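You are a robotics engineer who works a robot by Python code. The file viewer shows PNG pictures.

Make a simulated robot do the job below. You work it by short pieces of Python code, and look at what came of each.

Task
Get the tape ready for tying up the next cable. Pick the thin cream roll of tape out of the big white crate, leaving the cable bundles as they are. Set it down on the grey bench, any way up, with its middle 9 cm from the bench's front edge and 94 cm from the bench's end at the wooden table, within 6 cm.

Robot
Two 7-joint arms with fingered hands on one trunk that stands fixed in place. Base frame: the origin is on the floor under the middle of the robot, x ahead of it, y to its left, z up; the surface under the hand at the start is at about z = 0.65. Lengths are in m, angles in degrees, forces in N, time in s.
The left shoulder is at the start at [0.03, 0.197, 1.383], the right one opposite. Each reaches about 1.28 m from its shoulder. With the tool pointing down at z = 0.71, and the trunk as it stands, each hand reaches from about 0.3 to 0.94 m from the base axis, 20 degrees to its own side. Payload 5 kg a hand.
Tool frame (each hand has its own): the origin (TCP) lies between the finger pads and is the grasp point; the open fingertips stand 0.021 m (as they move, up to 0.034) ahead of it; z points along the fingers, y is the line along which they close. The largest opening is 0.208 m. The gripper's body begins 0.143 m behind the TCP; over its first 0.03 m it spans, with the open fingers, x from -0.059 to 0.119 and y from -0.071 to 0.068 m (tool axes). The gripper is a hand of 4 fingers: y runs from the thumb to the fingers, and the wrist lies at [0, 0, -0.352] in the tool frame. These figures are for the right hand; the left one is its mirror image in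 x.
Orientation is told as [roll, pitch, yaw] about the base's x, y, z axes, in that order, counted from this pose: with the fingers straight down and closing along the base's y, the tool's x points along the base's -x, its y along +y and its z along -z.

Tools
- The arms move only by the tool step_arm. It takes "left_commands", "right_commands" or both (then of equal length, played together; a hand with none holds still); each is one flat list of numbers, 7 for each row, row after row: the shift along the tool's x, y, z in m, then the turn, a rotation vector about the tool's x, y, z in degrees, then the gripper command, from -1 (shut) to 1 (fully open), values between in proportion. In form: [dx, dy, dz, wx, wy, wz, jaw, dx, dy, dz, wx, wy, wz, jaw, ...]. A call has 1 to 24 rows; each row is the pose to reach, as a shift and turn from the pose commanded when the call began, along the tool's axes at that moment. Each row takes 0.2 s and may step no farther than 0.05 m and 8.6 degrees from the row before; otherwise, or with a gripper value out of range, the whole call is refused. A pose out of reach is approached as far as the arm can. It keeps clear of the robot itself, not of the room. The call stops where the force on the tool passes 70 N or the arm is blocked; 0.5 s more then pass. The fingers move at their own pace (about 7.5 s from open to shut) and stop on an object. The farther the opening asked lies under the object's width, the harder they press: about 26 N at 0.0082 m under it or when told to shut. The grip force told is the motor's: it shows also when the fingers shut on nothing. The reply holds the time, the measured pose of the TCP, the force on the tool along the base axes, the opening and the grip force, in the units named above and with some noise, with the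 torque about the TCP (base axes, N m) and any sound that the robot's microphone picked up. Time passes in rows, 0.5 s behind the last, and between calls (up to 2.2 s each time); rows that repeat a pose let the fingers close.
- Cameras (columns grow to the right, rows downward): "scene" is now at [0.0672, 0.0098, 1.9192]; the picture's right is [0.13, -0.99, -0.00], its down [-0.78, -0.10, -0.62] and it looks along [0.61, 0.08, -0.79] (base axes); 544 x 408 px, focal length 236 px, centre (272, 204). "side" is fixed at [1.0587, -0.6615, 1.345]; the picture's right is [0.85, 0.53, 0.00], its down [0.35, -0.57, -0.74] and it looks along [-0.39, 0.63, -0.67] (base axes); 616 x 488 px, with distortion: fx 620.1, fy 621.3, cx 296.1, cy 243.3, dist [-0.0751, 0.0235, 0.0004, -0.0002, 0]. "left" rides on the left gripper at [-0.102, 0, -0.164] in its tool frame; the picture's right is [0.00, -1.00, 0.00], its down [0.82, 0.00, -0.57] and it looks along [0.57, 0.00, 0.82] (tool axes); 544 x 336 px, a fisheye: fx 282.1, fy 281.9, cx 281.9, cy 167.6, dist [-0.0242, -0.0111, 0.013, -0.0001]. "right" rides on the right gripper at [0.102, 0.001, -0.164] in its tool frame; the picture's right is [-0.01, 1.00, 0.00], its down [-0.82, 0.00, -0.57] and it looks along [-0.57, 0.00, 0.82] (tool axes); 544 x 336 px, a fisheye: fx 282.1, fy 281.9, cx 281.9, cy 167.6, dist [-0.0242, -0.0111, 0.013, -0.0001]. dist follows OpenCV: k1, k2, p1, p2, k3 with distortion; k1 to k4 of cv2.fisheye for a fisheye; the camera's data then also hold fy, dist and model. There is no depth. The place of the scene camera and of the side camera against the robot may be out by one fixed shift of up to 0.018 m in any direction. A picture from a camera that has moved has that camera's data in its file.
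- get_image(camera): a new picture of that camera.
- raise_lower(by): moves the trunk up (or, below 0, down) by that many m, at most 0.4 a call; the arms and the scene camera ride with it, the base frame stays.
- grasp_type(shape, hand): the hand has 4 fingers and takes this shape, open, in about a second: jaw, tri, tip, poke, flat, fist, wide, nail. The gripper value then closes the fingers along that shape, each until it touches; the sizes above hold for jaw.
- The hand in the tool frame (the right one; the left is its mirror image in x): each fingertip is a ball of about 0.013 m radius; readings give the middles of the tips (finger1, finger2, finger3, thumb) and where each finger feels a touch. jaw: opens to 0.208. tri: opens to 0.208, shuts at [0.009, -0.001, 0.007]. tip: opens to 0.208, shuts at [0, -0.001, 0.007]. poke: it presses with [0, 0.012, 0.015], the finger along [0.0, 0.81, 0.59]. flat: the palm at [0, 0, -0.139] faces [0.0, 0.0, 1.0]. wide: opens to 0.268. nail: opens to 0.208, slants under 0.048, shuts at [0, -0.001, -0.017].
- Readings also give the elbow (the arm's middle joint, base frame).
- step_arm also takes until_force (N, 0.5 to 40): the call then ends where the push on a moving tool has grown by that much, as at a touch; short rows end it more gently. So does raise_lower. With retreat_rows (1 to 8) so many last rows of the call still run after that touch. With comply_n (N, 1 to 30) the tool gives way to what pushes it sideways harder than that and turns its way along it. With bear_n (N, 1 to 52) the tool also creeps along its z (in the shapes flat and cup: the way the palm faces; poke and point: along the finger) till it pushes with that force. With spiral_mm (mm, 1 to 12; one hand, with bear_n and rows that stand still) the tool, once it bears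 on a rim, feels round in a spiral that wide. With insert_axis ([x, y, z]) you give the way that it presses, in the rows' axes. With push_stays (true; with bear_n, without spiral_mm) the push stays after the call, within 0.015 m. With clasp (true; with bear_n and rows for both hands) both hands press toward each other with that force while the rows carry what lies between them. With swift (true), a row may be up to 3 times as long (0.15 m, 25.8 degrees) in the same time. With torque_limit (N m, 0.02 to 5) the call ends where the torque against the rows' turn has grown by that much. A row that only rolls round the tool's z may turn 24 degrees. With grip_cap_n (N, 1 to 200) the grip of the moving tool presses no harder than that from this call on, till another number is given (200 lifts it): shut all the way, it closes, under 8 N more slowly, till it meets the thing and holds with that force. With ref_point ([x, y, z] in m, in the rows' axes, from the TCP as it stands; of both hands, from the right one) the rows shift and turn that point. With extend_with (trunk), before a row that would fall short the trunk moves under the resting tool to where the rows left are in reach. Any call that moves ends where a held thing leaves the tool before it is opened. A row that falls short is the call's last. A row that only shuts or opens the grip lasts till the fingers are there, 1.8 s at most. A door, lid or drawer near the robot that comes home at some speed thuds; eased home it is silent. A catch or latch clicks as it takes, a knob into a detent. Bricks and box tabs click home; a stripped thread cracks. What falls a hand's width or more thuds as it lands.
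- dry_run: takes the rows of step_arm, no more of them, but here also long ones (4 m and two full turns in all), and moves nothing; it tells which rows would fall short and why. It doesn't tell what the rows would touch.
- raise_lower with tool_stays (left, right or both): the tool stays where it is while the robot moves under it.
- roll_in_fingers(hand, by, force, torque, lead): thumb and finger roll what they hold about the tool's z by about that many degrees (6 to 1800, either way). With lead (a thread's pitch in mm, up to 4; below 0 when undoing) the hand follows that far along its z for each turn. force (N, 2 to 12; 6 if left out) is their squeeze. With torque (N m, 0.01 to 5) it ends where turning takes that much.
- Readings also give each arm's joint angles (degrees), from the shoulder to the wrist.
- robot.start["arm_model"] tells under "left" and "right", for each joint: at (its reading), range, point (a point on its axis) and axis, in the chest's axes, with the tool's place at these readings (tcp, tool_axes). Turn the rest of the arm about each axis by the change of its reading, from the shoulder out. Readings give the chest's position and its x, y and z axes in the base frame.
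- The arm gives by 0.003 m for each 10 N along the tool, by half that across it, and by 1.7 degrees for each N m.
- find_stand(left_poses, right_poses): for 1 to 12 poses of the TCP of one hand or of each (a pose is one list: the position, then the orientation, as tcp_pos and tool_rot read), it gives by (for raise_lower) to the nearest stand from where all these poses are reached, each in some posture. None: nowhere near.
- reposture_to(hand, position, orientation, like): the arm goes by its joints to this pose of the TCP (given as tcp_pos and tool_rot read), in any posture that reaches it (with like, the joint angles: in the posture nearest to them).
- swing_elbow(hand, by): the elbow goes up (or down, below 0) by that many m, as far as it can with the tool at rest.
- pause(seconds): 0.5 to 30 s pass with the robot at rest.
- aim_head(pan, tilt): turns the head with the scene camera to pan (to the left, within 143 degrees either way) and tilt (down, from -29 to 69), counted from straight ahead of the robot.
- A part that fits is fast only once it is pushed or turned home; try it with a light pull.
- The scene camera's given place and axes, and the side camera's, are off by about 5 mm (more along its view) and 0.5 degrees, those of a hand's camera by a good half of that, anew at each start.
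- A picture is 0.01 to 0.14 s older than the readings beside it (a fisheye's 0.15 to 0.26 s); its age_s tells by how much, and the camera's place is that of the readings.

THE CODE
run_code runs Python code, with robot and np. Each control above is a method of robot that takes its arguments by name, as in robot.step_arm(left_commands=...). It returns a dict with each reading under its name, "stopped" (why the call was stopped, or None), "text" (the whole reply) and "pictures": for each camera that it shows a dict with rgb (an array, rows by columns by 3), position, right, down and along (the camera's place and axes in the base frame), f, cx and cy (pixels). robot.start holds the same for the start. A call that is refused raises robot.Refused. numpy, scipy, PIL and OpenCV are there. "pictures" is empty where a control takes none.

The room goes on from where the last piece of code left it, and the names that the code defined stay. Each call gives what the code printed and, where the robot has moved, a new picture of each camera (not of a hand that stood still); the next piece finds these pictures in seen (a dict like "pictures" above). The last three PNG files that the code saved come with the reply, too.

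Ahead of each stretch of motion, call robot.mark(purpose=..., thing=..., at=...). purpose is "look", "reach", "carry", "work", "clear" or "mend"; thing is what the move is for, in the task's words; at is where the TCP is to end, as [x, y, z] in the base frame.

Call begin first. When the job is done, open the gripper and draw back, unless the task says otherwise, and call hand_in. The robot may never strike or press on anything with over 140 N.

Request:
begin()

```text
The code runs in /workdir/runs/start0.
time_s: 0.0
left_tcp_pos: [0.7021, 0.2072, 0.8674]
left_tool_rot: [0.0, 0.1, 0.1]
left_wrist_force: [-0.1, 0.2, -0.2]
left_wrist_torque: [-0.04, -0.01, -0.03]
left_width: 0.2077
left_gripper_force: 0.0
left_shape: jaw
left_fingertips: [[-0.0372, 0.117, 0.008], [0.0002, 0.1174, 0.0078], [0.0371, 0.117, 0.0083], [-0.0003, -0.1202, 0.0064]]
left_joint angles: [-9.7, 59.4, -21.3, 95.1, -3.9, 26.7, 92.1]
left_elbow: [0.4583, 0.2148, 1.5993]
right_tcp_pos: [0.7221, -0.476, 0.8509]
right_tool_rot: [0.0, 0.1, 0.0]
right_wrist_force: [0.3, 0.0, 0.1]
right_wrist_torque: [-0.02, -0.02, 0.0]
right_width: 0.2078
right_gripper_force: 0.2
right_shape: jaw
right_fingertips: [[0.0367, 0.1162, 0.0097], [0.0003, 0.1156, 0.0089], [-0.037, 0.1168, 0.0087], [0.0001, -0.119, 0.0058]]
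right_joint angles: [21.2, 57.1, -6.1, 79.9, -22.2, 36.6, -97.1]
right_elbow: [0.425, -0.4248, 1.5401]
trunk travel left (down, up): [-0.236, 0.254]
chest position: [0.0063, -0.0012, 1.3803]
chest axes: [[1.0, -0.0002, -0.0048], [0.0002, 1.0, 0.001], [0.0048, -0.001, 1.0]]
head pan, tilt: [7.7, 51.8]
at 0 s; pictures: scene, right, left, side
```

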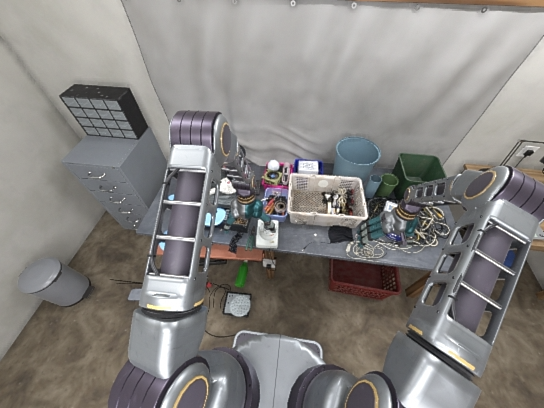

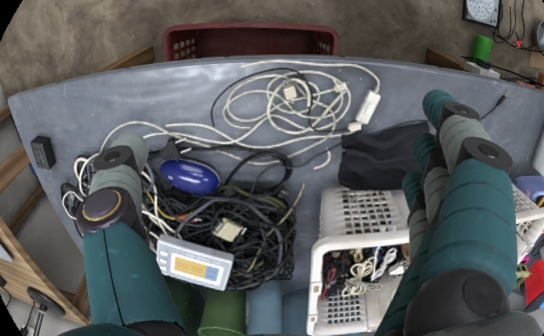

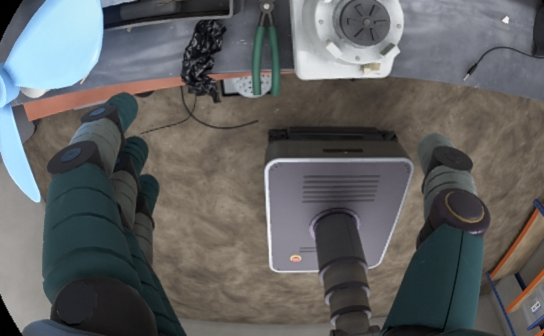

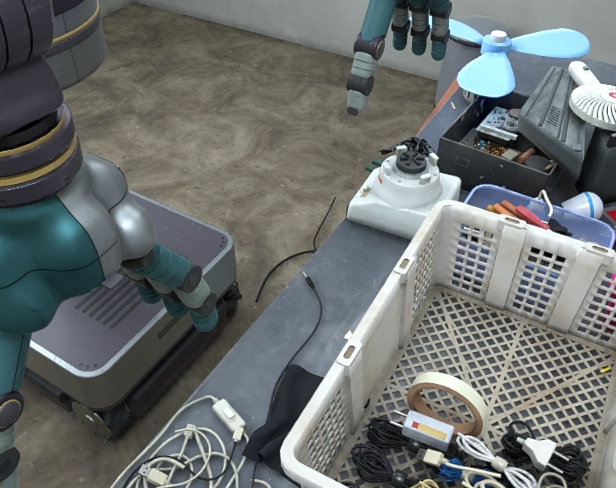

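```python
from PIL import Image
import cv2, json
S=robot.start
print(S.keys())
P=S['pictures']
for k,v in P.items():
    print(k,{a:(b if a!='rgb' else b.shape) for a,b in v.items()})
def save(p,name,box=None,s=3):
    im=Image.fromarray(np.asarray(p['rgb'] if isinstance(p,dict) else p).astype(np.uint8))
    if box: im=im.crop(box)
    im=im.resize((int(im.width*s),int(im.height*s)),Image.LANCZOS); im.save(name)
save(P['scene'],'a.png',(200,120,544,320),4)
save(P['side'],'b.png',(300,288,616,488),4)
save(P['right'],'c.png',None,2.5)
print(S['arm_model'])
```

```text
dict_keys(['stopped', 'text', 'time_s', 'left_tcp_pos', 'left_tool_rot', 'left_wrist_force', 'left_wrist_torque', 'left_width', 'left_gripper_force', 'left_shape', 'left_fingertips', 'left_joint angles', 'left_elbow', 'right_tcp_pos', 'right_tool_rot', 'right_wrist_force', 'right_wrist_torque', 'right_width', 'right_gripper_force', 'right_shape', 'right_fingertips', 'right_joint angles', 'right_elbow', 'trunk travel left (down, up)', 'chest position', 'chest axes', 'head pan, tilt', 'pictures', 'arm_model'])
scene {'position': array([0.0672, 0.0098, 1.9192]), 'right': array([ 0.133 , -0.9911, -0.0016]), 'down': array([-0.7816, -0.1039, -0.6151]), 'along': array([ 0.6095,  0.0831, -0.7884]), 'f': 235.9, 'cx': 272.0, 'cy': 204.0, 'age_s': 0.032, 'rgb': (408, 544, 3)}
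right {'position': array([ 0.6202, -0.4749,  1.0165]), 'right': array([0.0043, 1.    , 0.0016]), 'down': array([ 0.8214, -0.0045,  0.5704]), 'along': array([ 0.5704, -0.0011, -0.8214]), 'f': 282.1, 'cx': 281.9, 'cy': 167.6, 'fy': 281.9, 'dist': array([-0.0242, -0.0111,  0.013 , -0.0001]), 'model': 'fisheye', 'age_s': 0.203, 'rgb': (336, 544, 3)}
left {'position': array([0.8047, 0.2085, 1.0328]), 'right': array([ 5.9e-03, -1.0e+00, -2.0e-04]), 'down': array([-0.8193, -0.005 ,  0.5734]), 'along': array([-0.5734, -0.0032, -0.8193]), 'f': 282.1, 'cx': 281.9, 'cy': 167.6, 'fy': 281.9, 'dist': array([-0.0242, -0.0111,  0.013 , -0.0001]), 'model': 'fisheye', 'age_s': 0.188, 'rgb': (336, 544, 3)}
side {'position': array([ 1.0587, -0.6615,  1.345 ]), 'right': array([0.849 , 0.5284, 0.    ]), 'down': array([ 0.3547, -0.5699, -0.7412]), 'along': array([-0.3916,  0.6293, -0.6713]), 'f': 620.1, 'cx': 296.1, 'cy': 243.3, 'fy': 621.3, 'dist': array([-0.0751,  0.0235,  0.0004, -0.0002,  0.    ]), 'model': 'radial', 'age_s': 0.079, 'rgb': (488, 616, 3)}
{'left': {'at': [-9.72, 59.42, -21.33, 95.05, -3.95, 26.65, 92.06], 'range': [[-129.0, 129.0], [-84.0, 118.0], [-147.0, 147.0], [2.0, 147.0], [-164.0, 164.0], [-115.0, 115.0], [-172.0, 172.0]], 'point': [[0.0242, 0.1371, -0.1655], [0.0234, 0.1983, 0.0016], [0.1448, 0.2038, 0.078], [0.4511, 0.216, 0.2196], [0.5539, 0.2152, 0.1135], [0.6908, 0.2099, -0.1537], [0.6914, 0.2098, -0.2237]], 'axis': [[-0.0045, 0.3438, 0.939], [0.1705, 0.9255, -0.3381], [-0.846, -0.0384, -0.5318], [-0.0249, 0.9992, -0.0325], [-0.456, 0.0175, 0.8898], [0.0363, 0.9993, -0.0011], [-0.0086, 0.0014, 1.0]], 'slides': [False, False, False, False, False, False, False], 'tcp': [0.6938, 0.2094, -0.5059], 'tool_axes': [[-1.0, 0.0003, -0.0086], [0.0003, 1.0, -0.0014], [0.0086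, -0.0014, -1.0]]}, 'right': {'at': [21.24, 57.11, -6.11, 79.93, -22.19, 36.58, -97.05], 'range': [[-129.0, 129.0], [-84.0, 118.0], [-147.0, 147.0], [2.0, 147.0], [-164.0, 164.0], [-115.0, 115.0], [-172.0, 172.0]], 'point': [[0.0242, -0.1346, -0.1652], [0.0234, -0.1955, 0.002], [0.1355, -0.2632, 0.0609], [0.4171, -0.4207, 0.1601], [0.5312, -0.4512, 0.0714], [0.7109, -0.4735, -0.1682], [0.7115, -0.4735, -0.2382]], 'axis': [[0.0045, 0.342, -0.9397], [0.3607, 0.8759, 0.3205], [0.7807, -0.4716, 0.41], [0.413, 0.8818, 0.2278], [0.5982, -0.074, -0.7979], [0.123, 0.9924, 0.0002], [0.0085, -0.0009, -1.0]], 'slides': [False, False, False, False, False, False, False], 'tcp': [0.7139, -0.4738, -0.5203], 'tool_axes': [[-1.0, 0.0002, -0.0085], [0.0002, 1.0, -0.0009], [0.0085, -0.0009, -1.0]]}}
at 0 s; pictures: a.png, b.png, c.png
```

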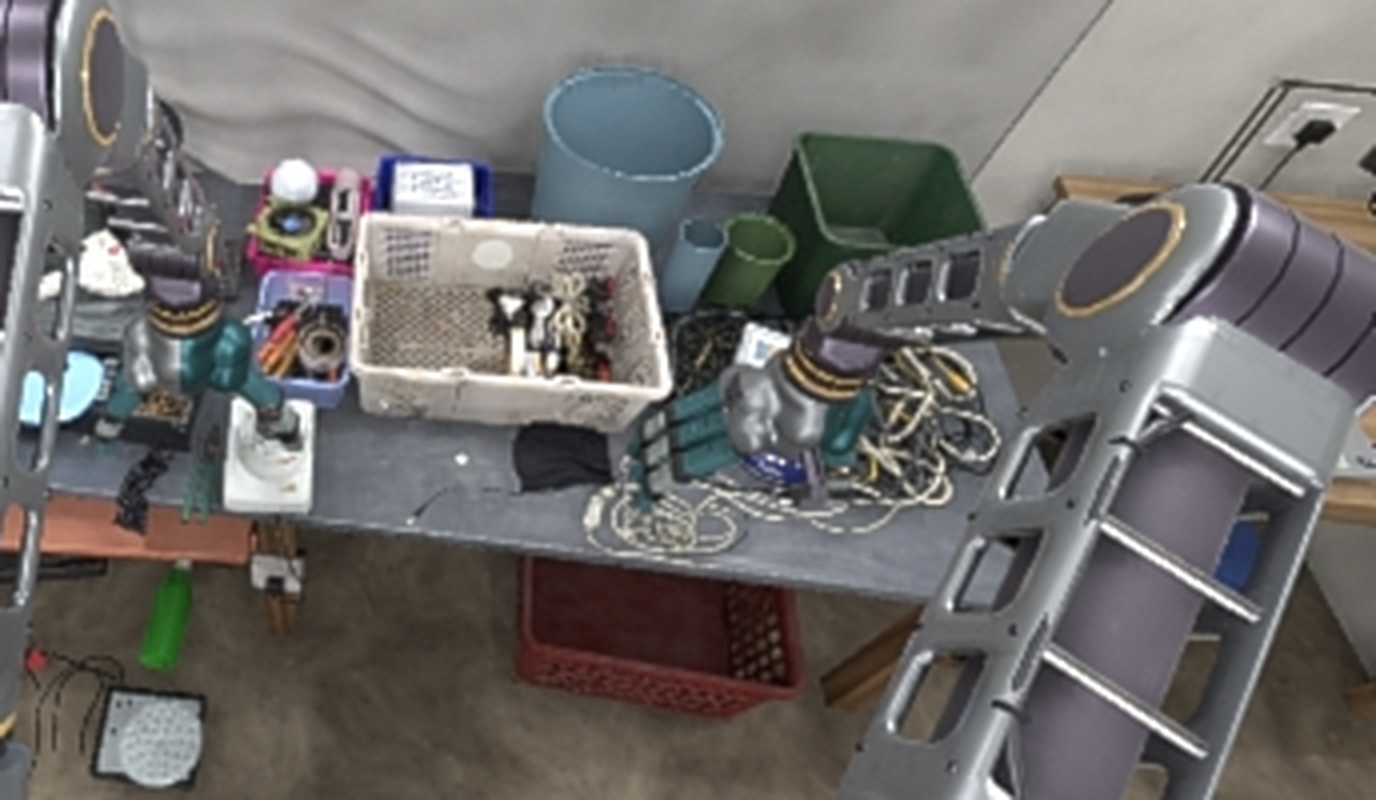

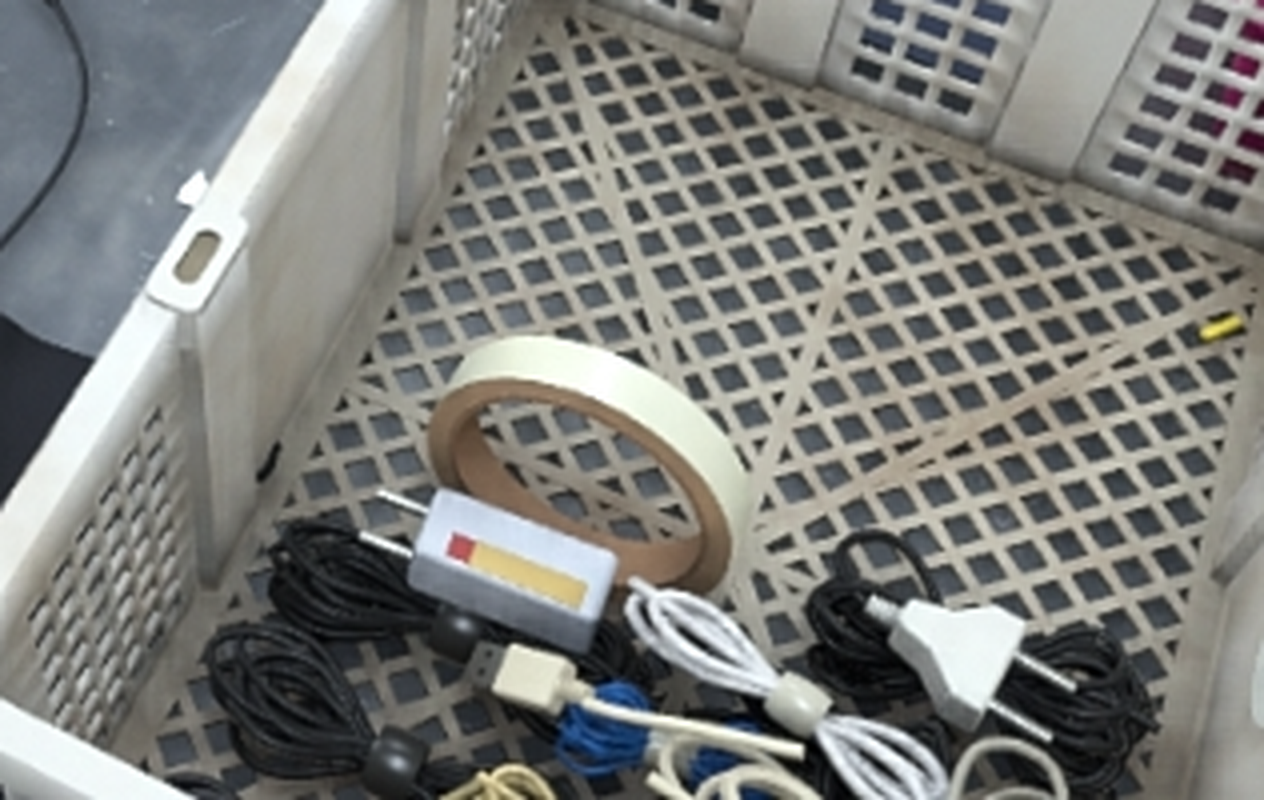

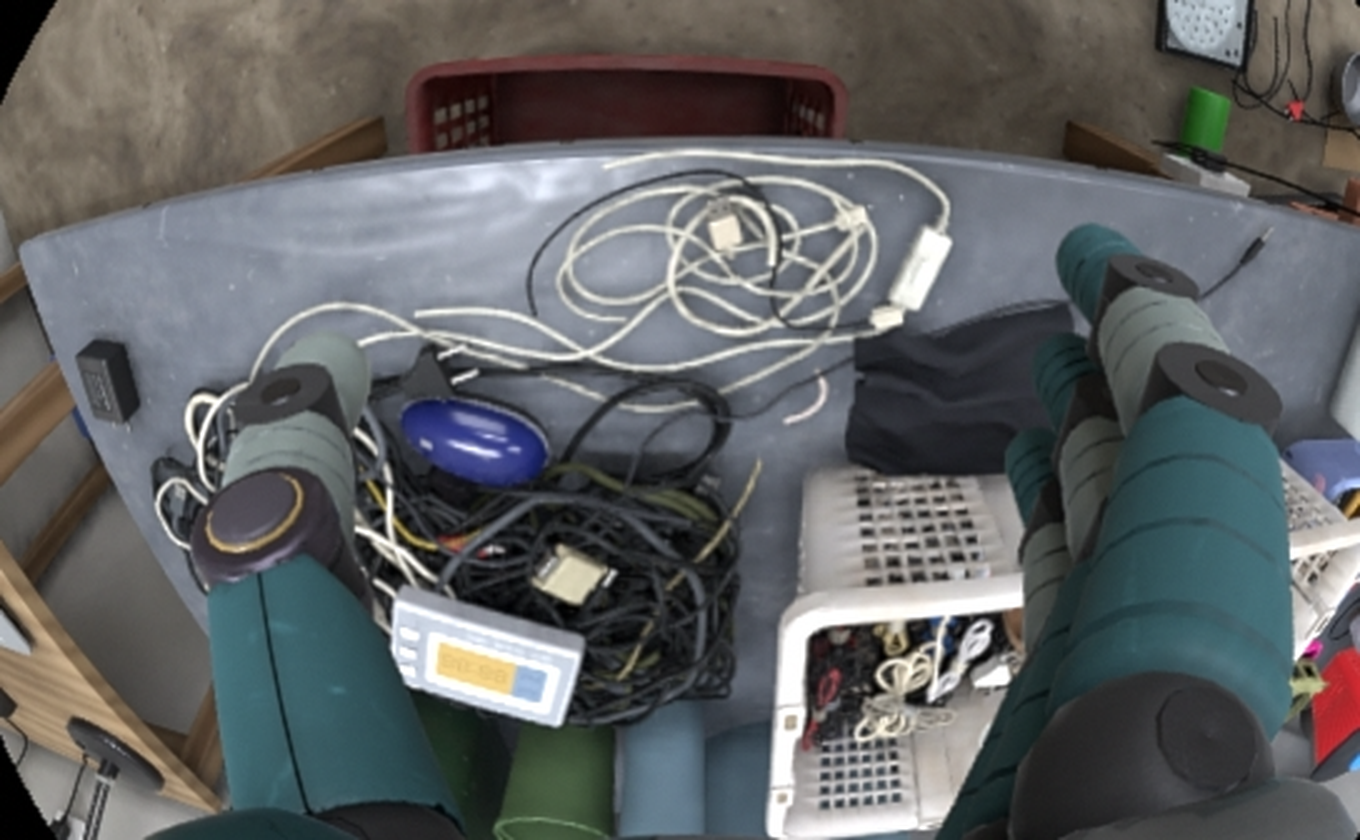

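```python
def Kof(p): return np.array([[p['f'],0,p['cx']],[0,p.get('fy',p['f']),p['cy']],[0,0,1.]])
def Rof(p): return np.array([p['right'],p['down'],p['along']]).T
def ray(p,u,v):
    K=Kof(p); pt=np.array([[[u,v]]],float)
    m=p.get('model')
    if m=='fisheye': n=cv2.fisheye.undistortPoints(pt,K,np.array(p['dist'],float))[0,0]
    elif m: n=cv2.undistortPoints(pt,K,np.array(p['dist'],float))[0,0]
    else: n=np.array([(u-p['cx'])/p['f'],(v-p['cy'])/p['f']])
    d=Rof(p)@np.array([n[0],n[1],1]); return np.array(p['position']),d/np.linalg.norm(d)
def proj(p,X):
    X=np.atleast_2d(np.array(X,float)); c=(X-p['position'])@Rof(p); K=Kof(p); m=p.get('model')
    if m=='fisheye':
        r=np.hypot(c[:,0],c[:,1]); th=np.arctan2(r,c[:,2]); k=p['dist']
        td=th*(1+k[0]*th**2+k[1]*th**4+k[2]*th**6+k[3]*th**8)
        return np.c_[K[0,0]*td*c[:,0]/r+K[0,2],K[1,1]*td*c[:,1]/r+K[1,2]]
    d=np.array(p['dist'],float) if m else np.zeros(5)
    return cv2.projectPoints(c,np.zeros(3),np.zeros(3),K,d)[0][:,0]
def onz(p,u,v,z):
    o,d=ray(p,u,v); return o+d*(z-o[2])/d[2]
def tri(*obs):
    A=np.zeros((3,3));b=np.zeros(3);rs=[]
    for p,u,v in obs:
        o,d=ray(p,u,v);M=np.eye(3)-np.outer(d,d);A+=M;b+=M@o;rs.append((o,M))
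    X=np.linalg.solve(A,b); return X,[float(np.linalg.norm(M@(X-o))) for o,M in rs]
np.set_printoptions(precision=4,suppress=True)
def avg(cam,n=8):
    ims=[]
    for i in range(n):
        r=robot.get_image(camera=cam); p=r['pictures'][cam]; ims.append(p['rgb'].astype(float))
    p=dict(p); p['rgb']=np.mean(ims,0); return p
A={c:avg(c) for c in ['scene','side','right','left']}
save(A['scene'],'a.png',(250,160,390,270),9)
save(A['side'],'b.png',(180,140,480,488),4)
save(A['left'],'c.png',(272,0,544,168),5)
```

```text
at 0 s; pictures: a.png, b.png, c.png
```

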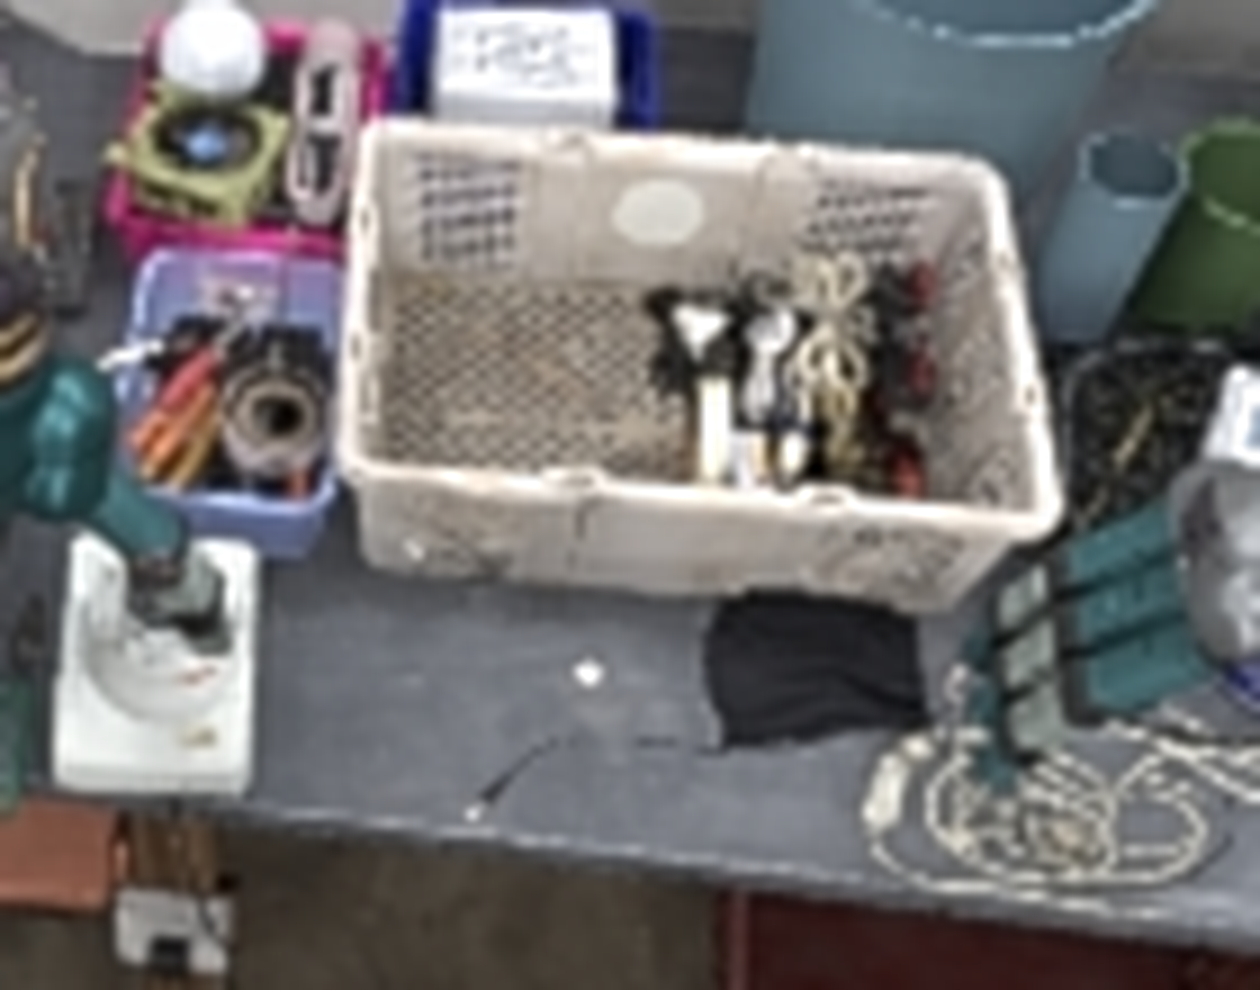

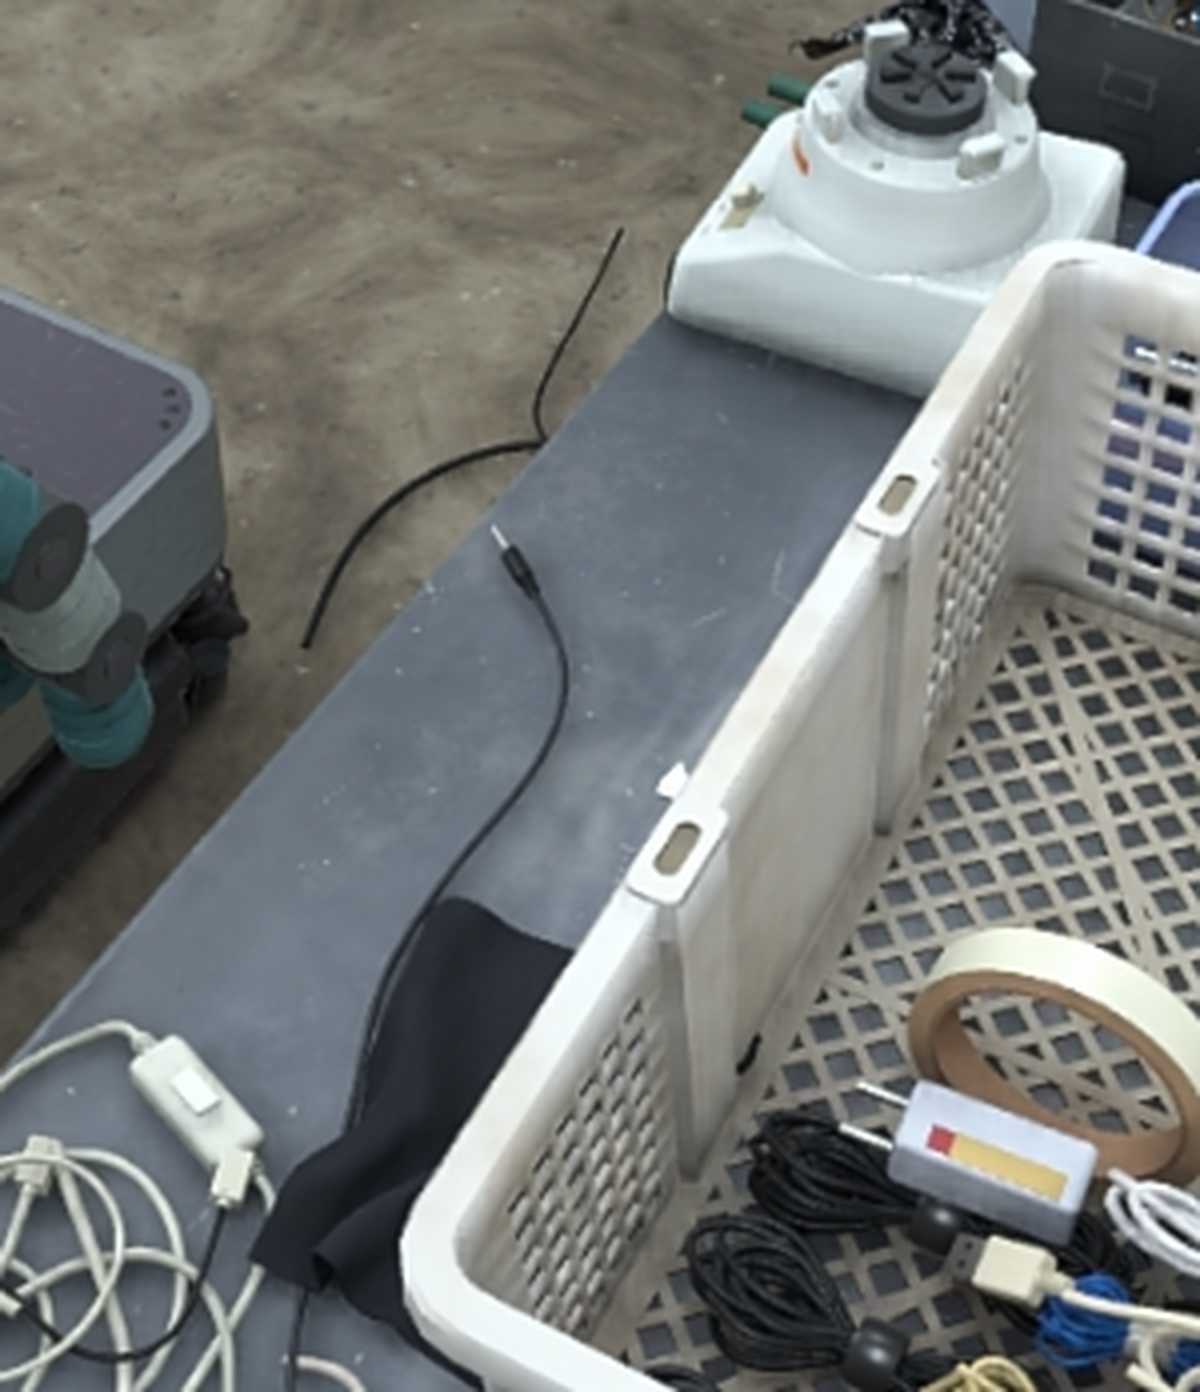

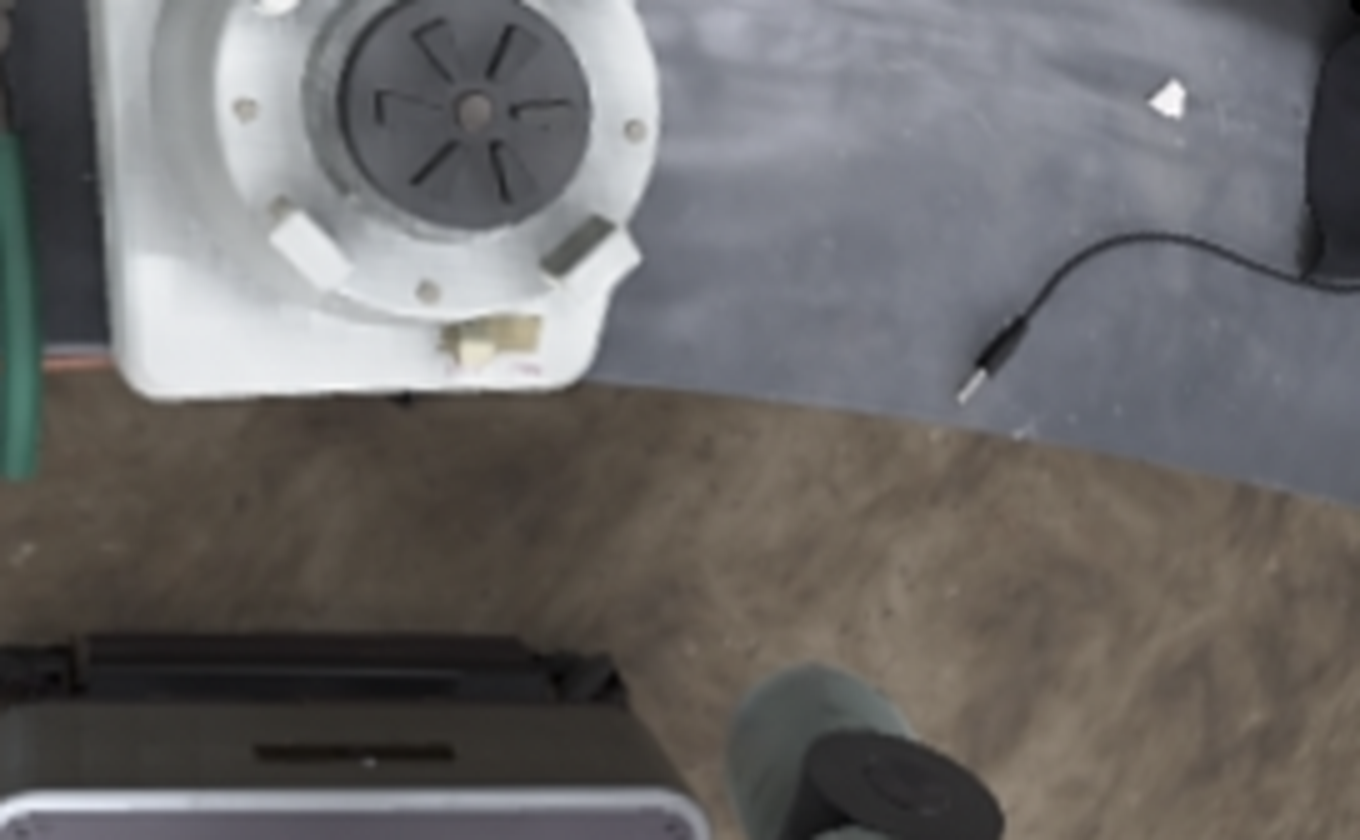

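```python
def L(x,y): return (A['left'],272+x/5-.5,y/5-.5)
def Rr(x,y): return (A['right'],x/2.5-.5,y/2.5-.5)
def Sd(x,y): return (A['side'],180+x/4-.5,140+y/4-.5)
def Sd2(x,y): return (A['side'],300+x/4-.5,288+y/4-.5)
def Sc(x,y): return (A['scene'],250+x/9-.5,160+y/9-.5)
def Sc2(x,y): return (A['scene'],200+x/4-.5,120+y/4-.5)
print('jack LR',tri(L(962,402),Rr(1271,229)))
print('jack L side',tri(L(962,402),Sd(493,527)))
print('jack all',tri(L(962,402),Rr(1271,229),Sd(493,527),Sc(472,815)))
print('jack side scene',tri(Sd(493,527),Sc(472,815)))
for o in [L(962,402),Rr(1271,229),Sd(493,527),Sc(472,815)]: print(onz(*o,0.652))
print('scrap')
for o in [L(1170,99),Sd(676,780),Sc(588,672)]: print(onz(*o,0.652))
print('switch',tri(Rr(920,268),Sd(195,1090)),tri(Rr(920,268),Sc(885,795)))
print('usb',tri(Rr(886,317),Sd(232,1178)))
print('blender centre',tri(L(474,110),Sd(925,76)))
print('edge R');
for o in [Rr(22,245),Rr(160,207),Rr(400,157),Rr(640,141),Rr(900,147),Rr(1100,174),Rr(1300,212)]: print(onz(*o,0.65))
print('end');
for o in [Rr(20,255),Rr(45,340),Rr(100,455),Rr(150,540),Rr(205,630)]: print(onz(*o,0.65))
print('edge L');
for o in [L(600,380),L(900,417),L(1340,500)]: print(onz(*o,0.65))
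print('edge side');
for o in [Sd(660,315),Sd(400,615),Sd(20,1052)]: print(onz(*o,0.65))
print('edge scene')
for o in [Sc(260,808),Sc(700,878),Sc(1250,945),Sc2(1000,350),Sc2(1020,410)]: print(onz(*o,0.65))
print('tabs',tri(Sd(897,495),Sc(580,478)),tri(Sd(677,850),Sc(822,498)))
print('end tabs',tri(Rr(791,722),Sc(1030,395)),tri(Rr(781,798),Sc(1005,258)))
print('white plug',tri(Sd2(960,650),Sc(700,325)),tri(Sd2(960,650),Rr(992,677)))
print('tape top',tri(Sd2(610,365),Sc(712,430)))
```

```text
jack LR (array([ 0.7135, -0.0848,  0.6523]), [0.0011599242844215004, 0.0011599242844214496])
jack L side (array([ 0.7111, -0.0755,  0.6666]), [0.004744713638244108, 0.004744713638244166])
jack all (array([ 0.7141, -0.0798,  0.6624]), [0.0024359772383309897, 0.011112823734419429, 0.010006390345953641, 0.007938123786333866])
jack side scene (array([ 0.7125, -0.0791,  0.6758]), [0.003863534555070068, 0.0038635345550702316])
[ 0.7123 -0.0848  0.652 ]
[ 0.7147 -0.0849  0.652 ]
[ 0.6982 -0.0622  0.652 ]
[ 0.7279 -0.078   0.652 ]
scrap
[ 0.8339 -0.1536  0.652 ]
[ 0.8211 -0.1373  0.652 ]
[ 0.8469 -0.1511  0.652 ]
switch (array([ 0.761 , -0.3516,  0.6747]), [0.008091316553837585, 0.008091316553837564]) (array([ 0.7748, -0.3493,  0.6483]), [0.0052393937055652505, 0.0052393937055654075])
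usb (array([ 0.7896, -0.3699,  0.6774]), [0.006533496362452273, 0.0065334963624523405])
blender centre (array([0.7837, 0.1333, 0.783 ]), [0.0036250339960078952, 0.003625033996008113])
edge R
[ 0.6993 -1.0271  0.65  ]
[ 0.6991 -0.8395  0.65  ]
[ 0.6956 -0.6446  0.65  ]
[ 0.6973 -0.509   0.65  ]
[ 0.6976 -0.3711  0.65  ]
[ 0.7    -0.2436  0.65  ]
[ 0.6978 -0.0551  0.65  ]
end
[ 0.7071 -1.0354  0.65  ]
[ 0.7874 -1.0442  0.65  ]
[ 0.9109 -1.0374  0.65  ]
[ 1.0171 -1.03    0.65  ]
[ 1.1558 -1.0337  0.65  ]
edge L
[0.7021 0.0479 0.65  ]
[ 0.7031 -0.0619  0.65  ]
[ 0.7074 -0.3105  0.65  ]
edge side
[0.6907 0.09   0.65  ]
[ 0.6918 -0.1202  0.65  ]
[ 0.6929 -0.3501  0.65  ]
edge scene
[0.7156 0.0606 0.65  ]
[ 0.7036 -0.2264  0.65  ]
[ 0.7034 -0.5699  0.65  ]
[ 1.1808 -1.047   0.65  ]
[ 1.0575 -1.0394  0.65  ]
tabs (array([ 0.8844, -0.1241,  0.8177]), [0.003972396180611026, 0.00397239618061086]) (array([ 0.891 , -0.2778,  0.8151]), [0.004255672238534139, 0.004255672238534122])
end tabs (array([ 1.0198, -0.4238,  0.7847]), [0.0032091348324504794, 0.003209134832450441]) (array([ 1.147 , -0.4199,  0.7827]), [0.00294169151372276, 0.0029416915137227234])
white plug (array([ 1.1077, -0.2195,  0.7206]), [0.004002605065024495, 0.0040026050650243845]) (array([ 1.1058, -0.2253,  0.7076]), [0.009146307275252187, 0.009146307275252155])
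tape top (array([ 0.9877, -0.2159,  0.7588]), [0.002909874822268885, 0.0029098748222689233])
at 0 s; pictures: none, as the robot has not moved
```

```python
save(A['side'],'a.png',(385,360,505,460),11)
save(A['scene'],'b.png',(310,185,350,220),28)
save(A['right'],'c.png',(300,220,430,336),9)
```

```text
at 0 s; pictures: a.png, b.png, c.png
```

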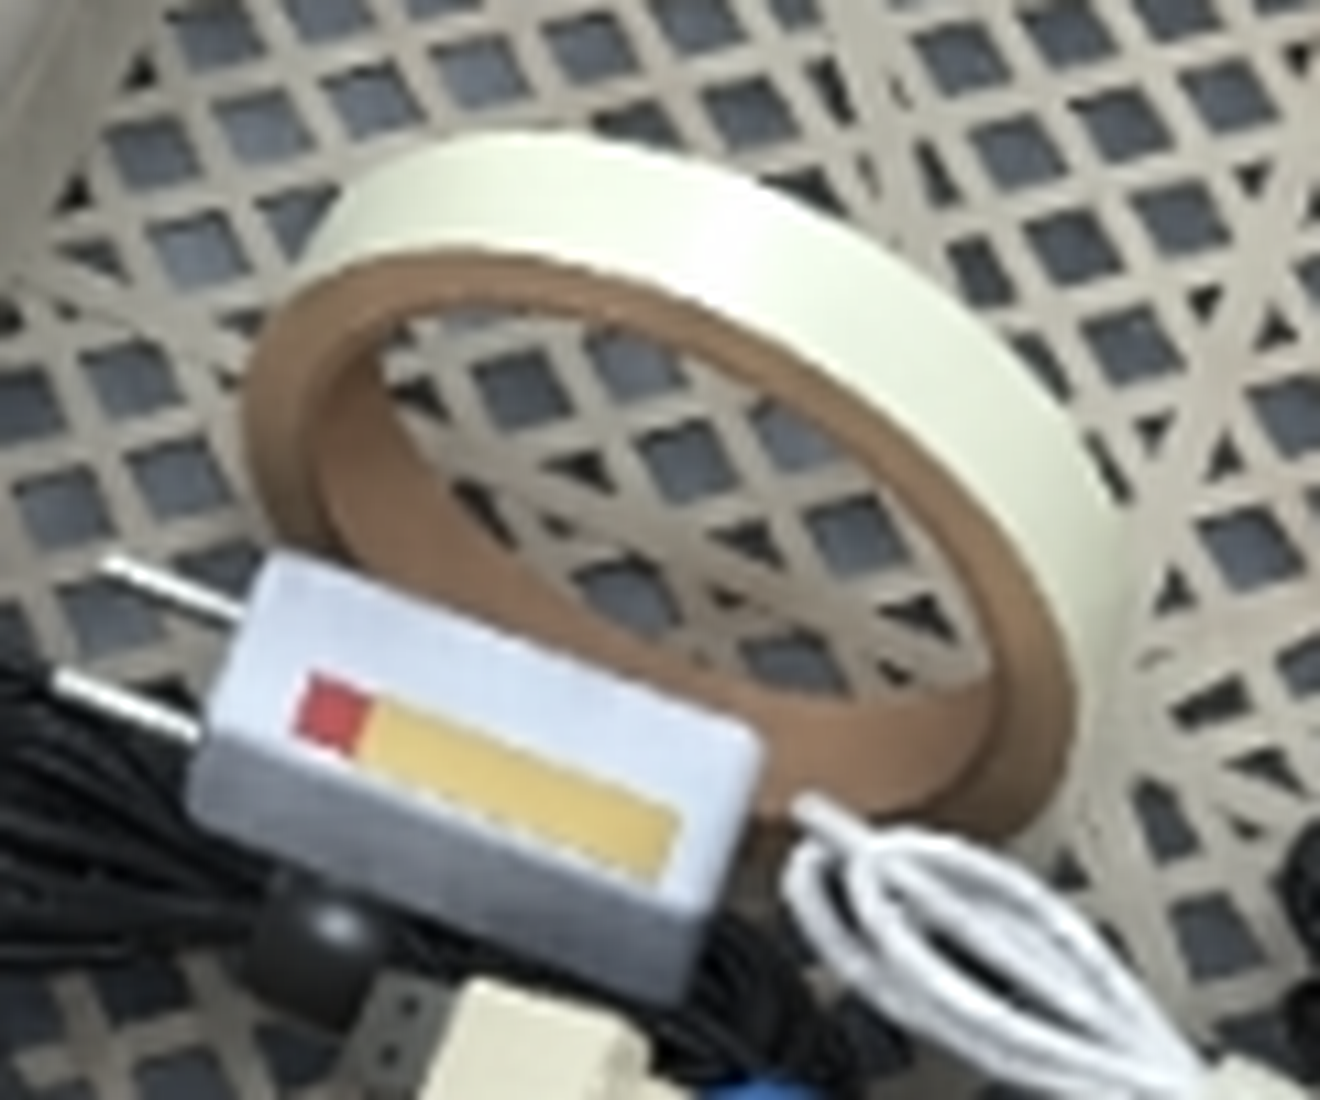

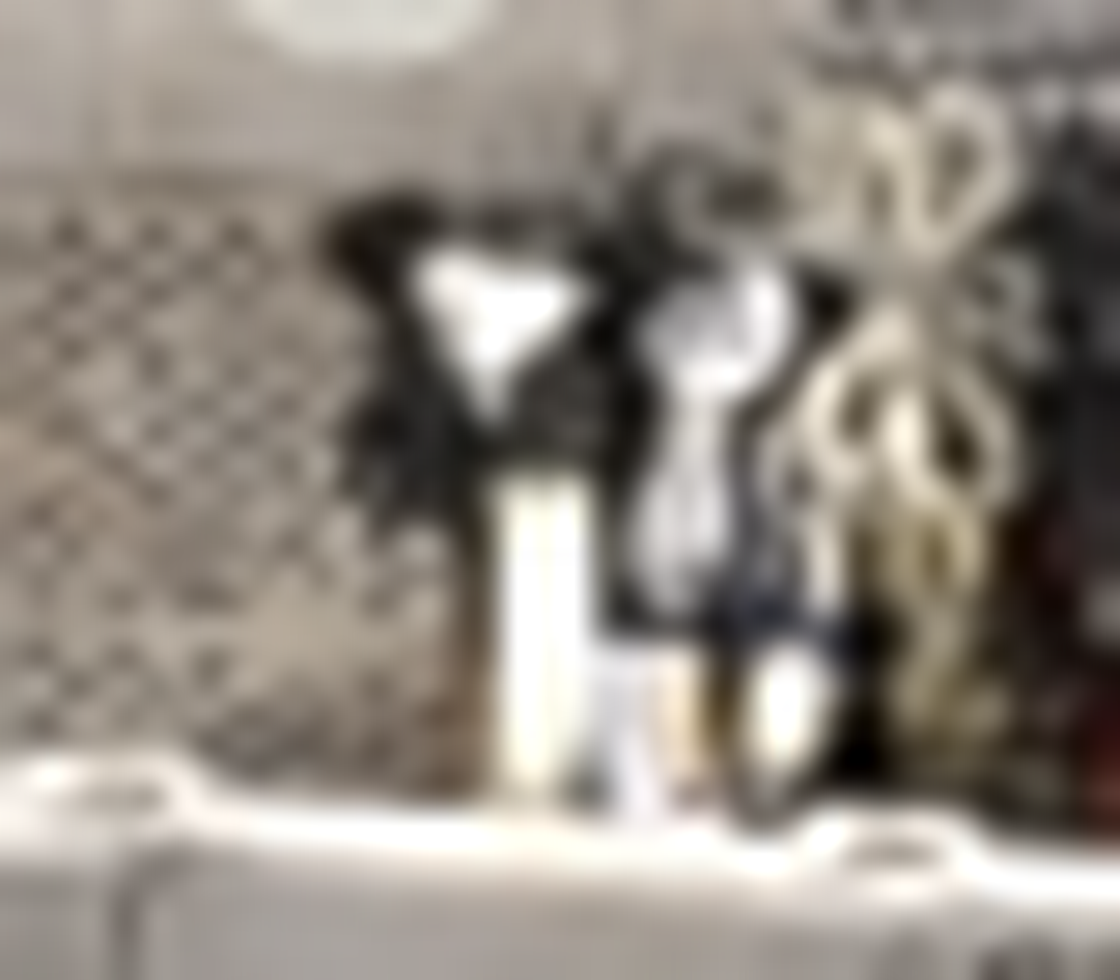

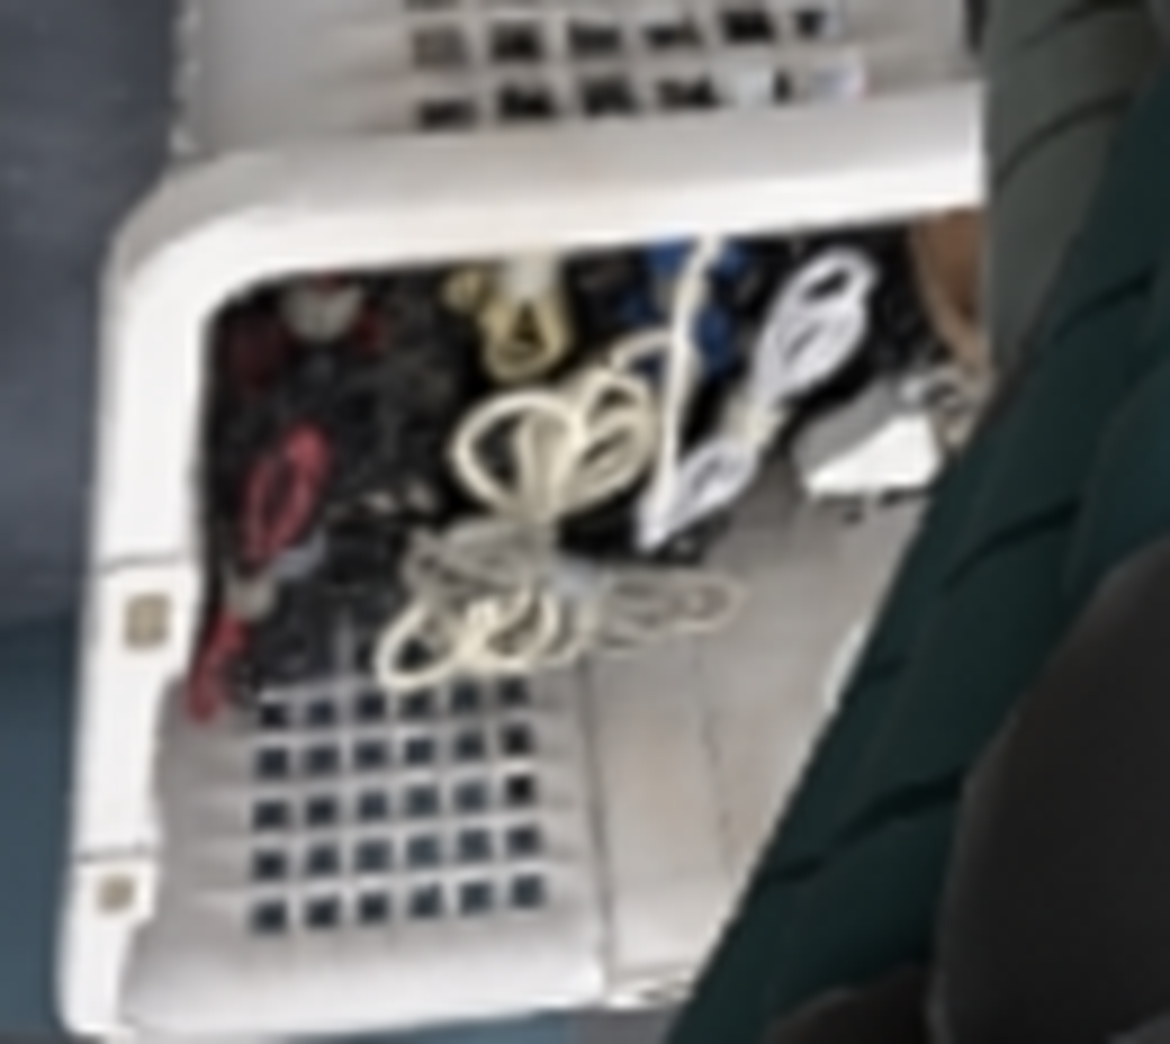

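```python
from scipy.optimize import least_squares
from scipy.spatial.transform import Rotation as Rot
def Sd3(x,y): return (A['side'],385+x/11-.5,360+y/11-.5)
def Sc3(x,y): return (A['scene'],310+x/28-.5,185+y/28-.5)
def R3(x,y): return (A['right'],300+x/9-.5,220+y/9-.5)
for k in A: A[k]['name']=k
feats={'jack':[L(962,402),Rr(1271,229),Sd(493,527),Sc(472,815)],
'scrap':[L(1170,99),Sd(678,782),Sc(588,672)],
'switch':[Rr(920,268),Sd(195,1090),Sc(885,795)],
'usb':[Rr(886,317),Sd(232,1178)],
'blender':[L(474,110),Sd(925,76)],
'knob':[L(476,349),Sd(742,192)],
'tab1':[Sd(897,495),Sc3(112,795)],'tab2':[Sd(677,850),Sc3(893,852)],
'et1':[R3(146,618),Sc(1030,395)],'et2':[R3(115,892),Sc(1005,258)],
'plug':[Sd2(965,645),Sc3(497,305),R3(885,465)],
'usb2':[Sd2(535,672),Sc3(787,705)]}
names=['scene','side','left','right']
def cams(x):
    C={}
    for i,n in enumerate(names):
        p=dict(A[n]); d=x[3+6*i:9+6*i]
        p['position']=A[n]['position']+d[:3]+(x[:3] if i<2 else 0)
        Rm=Rot.from_rotvec(d[3:]).as_matrix()
        for a in ['right','down','along']: p[a]=Rm@A[n][a]
        C[n]=p
    return C
X0=np.array([tri(*o)[0] for o in feats.values()])
def res(x):
    C=cams(x); X=x[27:].reshape(-1,3); r=list(x[:3]/0.01)
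    for i in range(4):
        s=1 if i<2 else .55
        r+=list(x[3+6*i:6+6*i]/(0.004*s))+list(x[6+6*i:9+6*i]/np.radians(.35*s))
    for Xi,obs in zip(X,feats.values()):
        for p,u,v in obs: r+=list((proj(C[p['name']],Xi)[0]-[u,v])/0.6)
    r.append((X[1,2]-0.652)/0.005); r.append((X[0,2]-X[1,2]-0.002)/0.002)
    return np.array(r)
sol=least_squares(res,np.r_[np.zeros(27),X0.ravel()]);C=cams(sol.x)
print(sol.cost,sol.x[:3],sol.x[3:27].reshape(4,6))
for n,X in zip(feats,sol.x[27:].reshape(-1,3)): print(n,X)
outer=[(243,400),(262,330),(320,280),(400,254),(480,248),(600,268),(700,305),(800,358),(900,428),(980,510),(1040,595),(1075,680),(1075,760),(1040,820),(255,490)]
inner=[(315,430),(335,370),(400,322),(480,305),(580,315),(680,352),(780,410),(870,478),(945,570),(990,660),(990,740),(945,795),(325,510)]
back=[(400,155),(480,132),(560,130),(660,146),(760,183),(860,237),(960,315),(1050,405),(1115,500)]
backin=[(385,390),(430,465),(500,545),(600,620),(700,670),(800,700),(900,703),(970,685)]
th=np.linspace(0,2*np.pi,721)
def ring(c,n,r):
    a=np.cross(n,[0,0,1.]);a/=np.linalg.norm(a);b=np.cross(a,n)
    return c+r*(np.outer(np.cos(th),a)+np.outer(np.sin(th),b))
def nrm(yaw,el): return np.array([-np.sin(yaw)*np.cos(el),np.cos(yaw)*np.cos(el),np.sin(el)])
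def dcurve(uv,pts):
    out=[]
    for q in pts:
        a=uv[:-1];d=uv[1:]-a;t=np.clip(((q-a)*d).sum(1)/(d*d).sum(1),0,1);e=a+d*t[:,None]-q
        i=np.argmin((e*e).sum(1)); out.append((d[i,0]*e[i,1]-d[i,1]*e[i,0])/np.linalg.norm(d[i]))
    return out
def rres(x):
    c=x[:3];n=nrm(x[3],x[4]);ro,ri,w=x[5:8];r=[]
    for pts,s,rad in [(outer,-1,ro),(inner,-1,ri),(back,1,ro),(backin,1,ri)]:
        r+=dcurve(proj(C['side'],ring(c+s*n*w/2,n,rad)),[np.array(Sd3(*q)[1:]) for q in pts])
    top=slice(0,361)
    uv=proj(C['scene'],ring(c,n,ro))
    r+=[3*v for v in dcurve(uv[top],[np.array(Sc3(543,620)[1:])])]
    r.append(uv[:,1].min()-Sc3(540,475)[2])
    return np.array(r)
s2=least_squares(rres,[0.985,-0.21,0.70,0,0.25,0.047,0.038,0.018],x_scale=[.01,.01,.01,.1,.1,.01,.01,.01])
x=s2.x;print(s2.cost,x,np.degrees(x[3:5]));n=nrm(x[3],x[4]);print('lowest',ring(x[:3]-n*x[7]/2,n,x[5])[:,2].min(),'top',ring(x[:3],n,x[5])[180])
print('charger',tri((C['side'],)+Sd3(735,815)[1:],(C['scene'],)+Sc3(650,640)[1:]))
for q in [(275,550),(765,725),(700,915),(205,725)]: print([onz(C['side'],*Sd3(*q)[1:],z) for z in (0.70,0.71,0.72)])
```

```text
5.135073353887941 [ 0.0049 -0.0092 -0.0079] [[-0.0016  0.0001 -0.0011  0.0005  0.0063  0.0025]
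 [ 0.0024 -0.0016 -0.0001 -0.0012 -0.0032  0.0004]
 [ 0.0004 -0.0007 -0.0001 -0.0008 -0.0009 -0.0002]
 [-0.0006  0.0012  0.0006  0.0012  0.0004 -0.0001]]
jack [ 0.7136 -0.0843  0.654 ]
scrap [ 0.8345 -0.1559  0.6513]
switch [ 0.766  -0.3508  0.6557]
usb [ 0.7956 -0.3703  0.6595]
blender [0.7866 0.1288 0.768 ]
knob [0.7218 0.1027 0.7006]
tab1 [ 0.887  -0.1272  0.796 ]
tab2 [ 0.8944 -0.2862  0.7962]
et1 [ 0.9993 -0.4231  0.7938]
et2 [ 1.1224 -0.4182  0.7916]
plug [ 1.1158 -0.2234  0.6992]
usb2 [ 1.0129 -0.2898  0.6906]
1.3776573156534895 [ 1.0011 -0.2257  0.6975 -0.008   0.0029  0.048   0.0391  0.0176] [-0.458  0.166]
lowest 0.6495243759089657 top [ 1.0011 -0.2258  0.7455]
charger (array([ 1.0203, -0.2582,  0.6984]), [0.00047001466117302956, 0.0004700146611731456])
[array([ 0.966 , -0.2546,  0.7   ]), array([ 0.9675, -0.2612,  0.71  ]), array([ 0.9691, -0.2677,  0.72  ])]
[array([ 1.0194, -0.2471,  0.7   ]), array([ 1.0201, -0.2537,  0.71  ]), array([ 1.0209, -0.2604,  0.72  ])]
[array([ 1.022 , -0.2716,  0.7   ]), array([ 1.0227, -0.2779,  0.71  ]), array([ 1.0233, -0.2842,  0.72  ])]
[array([ 0.9686, -0.2781,  0.7   ]), array([ 0.9701, -0.2843,  0.71  ]), array([ 0.9716, -0.2905,  0.72  ])]
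at 0 s; pictures: none, as the robot has not moved
```

```python
R0=np.diag([-1.,1,-1])
def RR(r,p,y): return Rot.from_euler('xyz',[r,p,y],degrees=True).as_matrix()@R0
cmd={'p':np.array(S['right_tcp_pos']),'R':RR(*S['right_tool_rot'])}
def rows(poses):
    out=[]
    for p,Rm,j in poses:
        out+=list(cmd['R'].T@(np.array(p)-cmd['p']))+list(Rot.from_matrix(cmd['R'].T@Rm).as_rotvec(degrees=True))+[j]
    return [float(v) for v in out]
def jaw(w): return 2*w/0.208-1
for pit in (-15,-20):
  for yw in (70,90):
    r=robot.dry_run(right_commands=rows([([0.97,-0.226,0.84],RR(0,pit,0),0),([0.999,-0.226,0.748],RR(0,pit,0),0),([0.985,-0.22,0.92],RR(0,pit,0),0),([0.79,-0.095,0.92],RR(0,pit,yw),0),([0.79,-0.095,0.745],RR(0,pit,yw),0)]))
    print(pit,yw,r['text'])
print('wire',[onz(C['left'],*L(*q)[1:],0.652)[:2] for q in [(1020,325),(1080,260),(1150,235),(1220,250),(1300,282)]])
print('rim',[onz(C['side'],*Sd(*q)[1:],0.796)[:2] for q in [(1030,255),(855,520),(628,880),(405,1230),(1050,280),(460,1250)]])
print('rim sc',[onz(C['scene'],*Sc(*q)[1:],0.796)[:2] for q in [(340,465),(365,120),(1000,160),(1058,530)]])
print('blender',[onz(C['side'],*Sd(*q)[1:],0.652)[:2] for q in [(675,318),(915,398)]])
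```

```text
-15 70 every row is in reach
right fingertips at the last pose, as now bent (base frame): [[0.669, -0.085, 0.73], [0.681, -0.052, 0.739], [0.693, -0.018, 0.749], [0.902, -0.133, 0.743]]
-15 90 every row is in reach
right fingertips at the last pose, as now bent (base frame): [[0.673, -0.127, 0.73], [0.673, -0.091, 0.739], [0.673, -0.055, 0.749], [0.908, -0.092, 0.743]]
-20 70 every row is in reach
right fingertips at the last pose, as now bent (base frame): [[0.669, -0.084, 0.727], [0.681, -0.051, 0.74], [0.693, -0.018, 0.752], [0.902, -0.132, 0.743]]
-20 90 every row is in reach
right fingertips at the last pose, as now bent (base frame): [[0.673, -0.125, 0.727], [0.673, -0.09, 0.74], [0.673, -0.056, 0.752], [0.908, -0.092, 0.743]]
wire [array([ 0.743 , -0.1039]), array([ 0.77  , -0.1251]), array([ 0.7858, -0.1562]), array([ 0.7889, -0.1939]), array([ 0.7881, -0.244 ])]
rim [array([0.8763, 0.008 ]), array([ 0.8806, -0.1444]), array([ 0.8879, -0.3019]), array([ 0.8934, -0.4208]), array([ 0.8875, -0.0013]), array([ 0.9073, -0.4183])]
rim sc [array([0.8801, 0.025 ]), array([1.1951, 0.037 ]), array([ 1.2154, -0.4226]), array([ 0.8901, -0.4294])]
blender [array([0.7127, 0.0668]), array([0.8216, 0.0746])]
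at 0 s; pictures: scene, side
```

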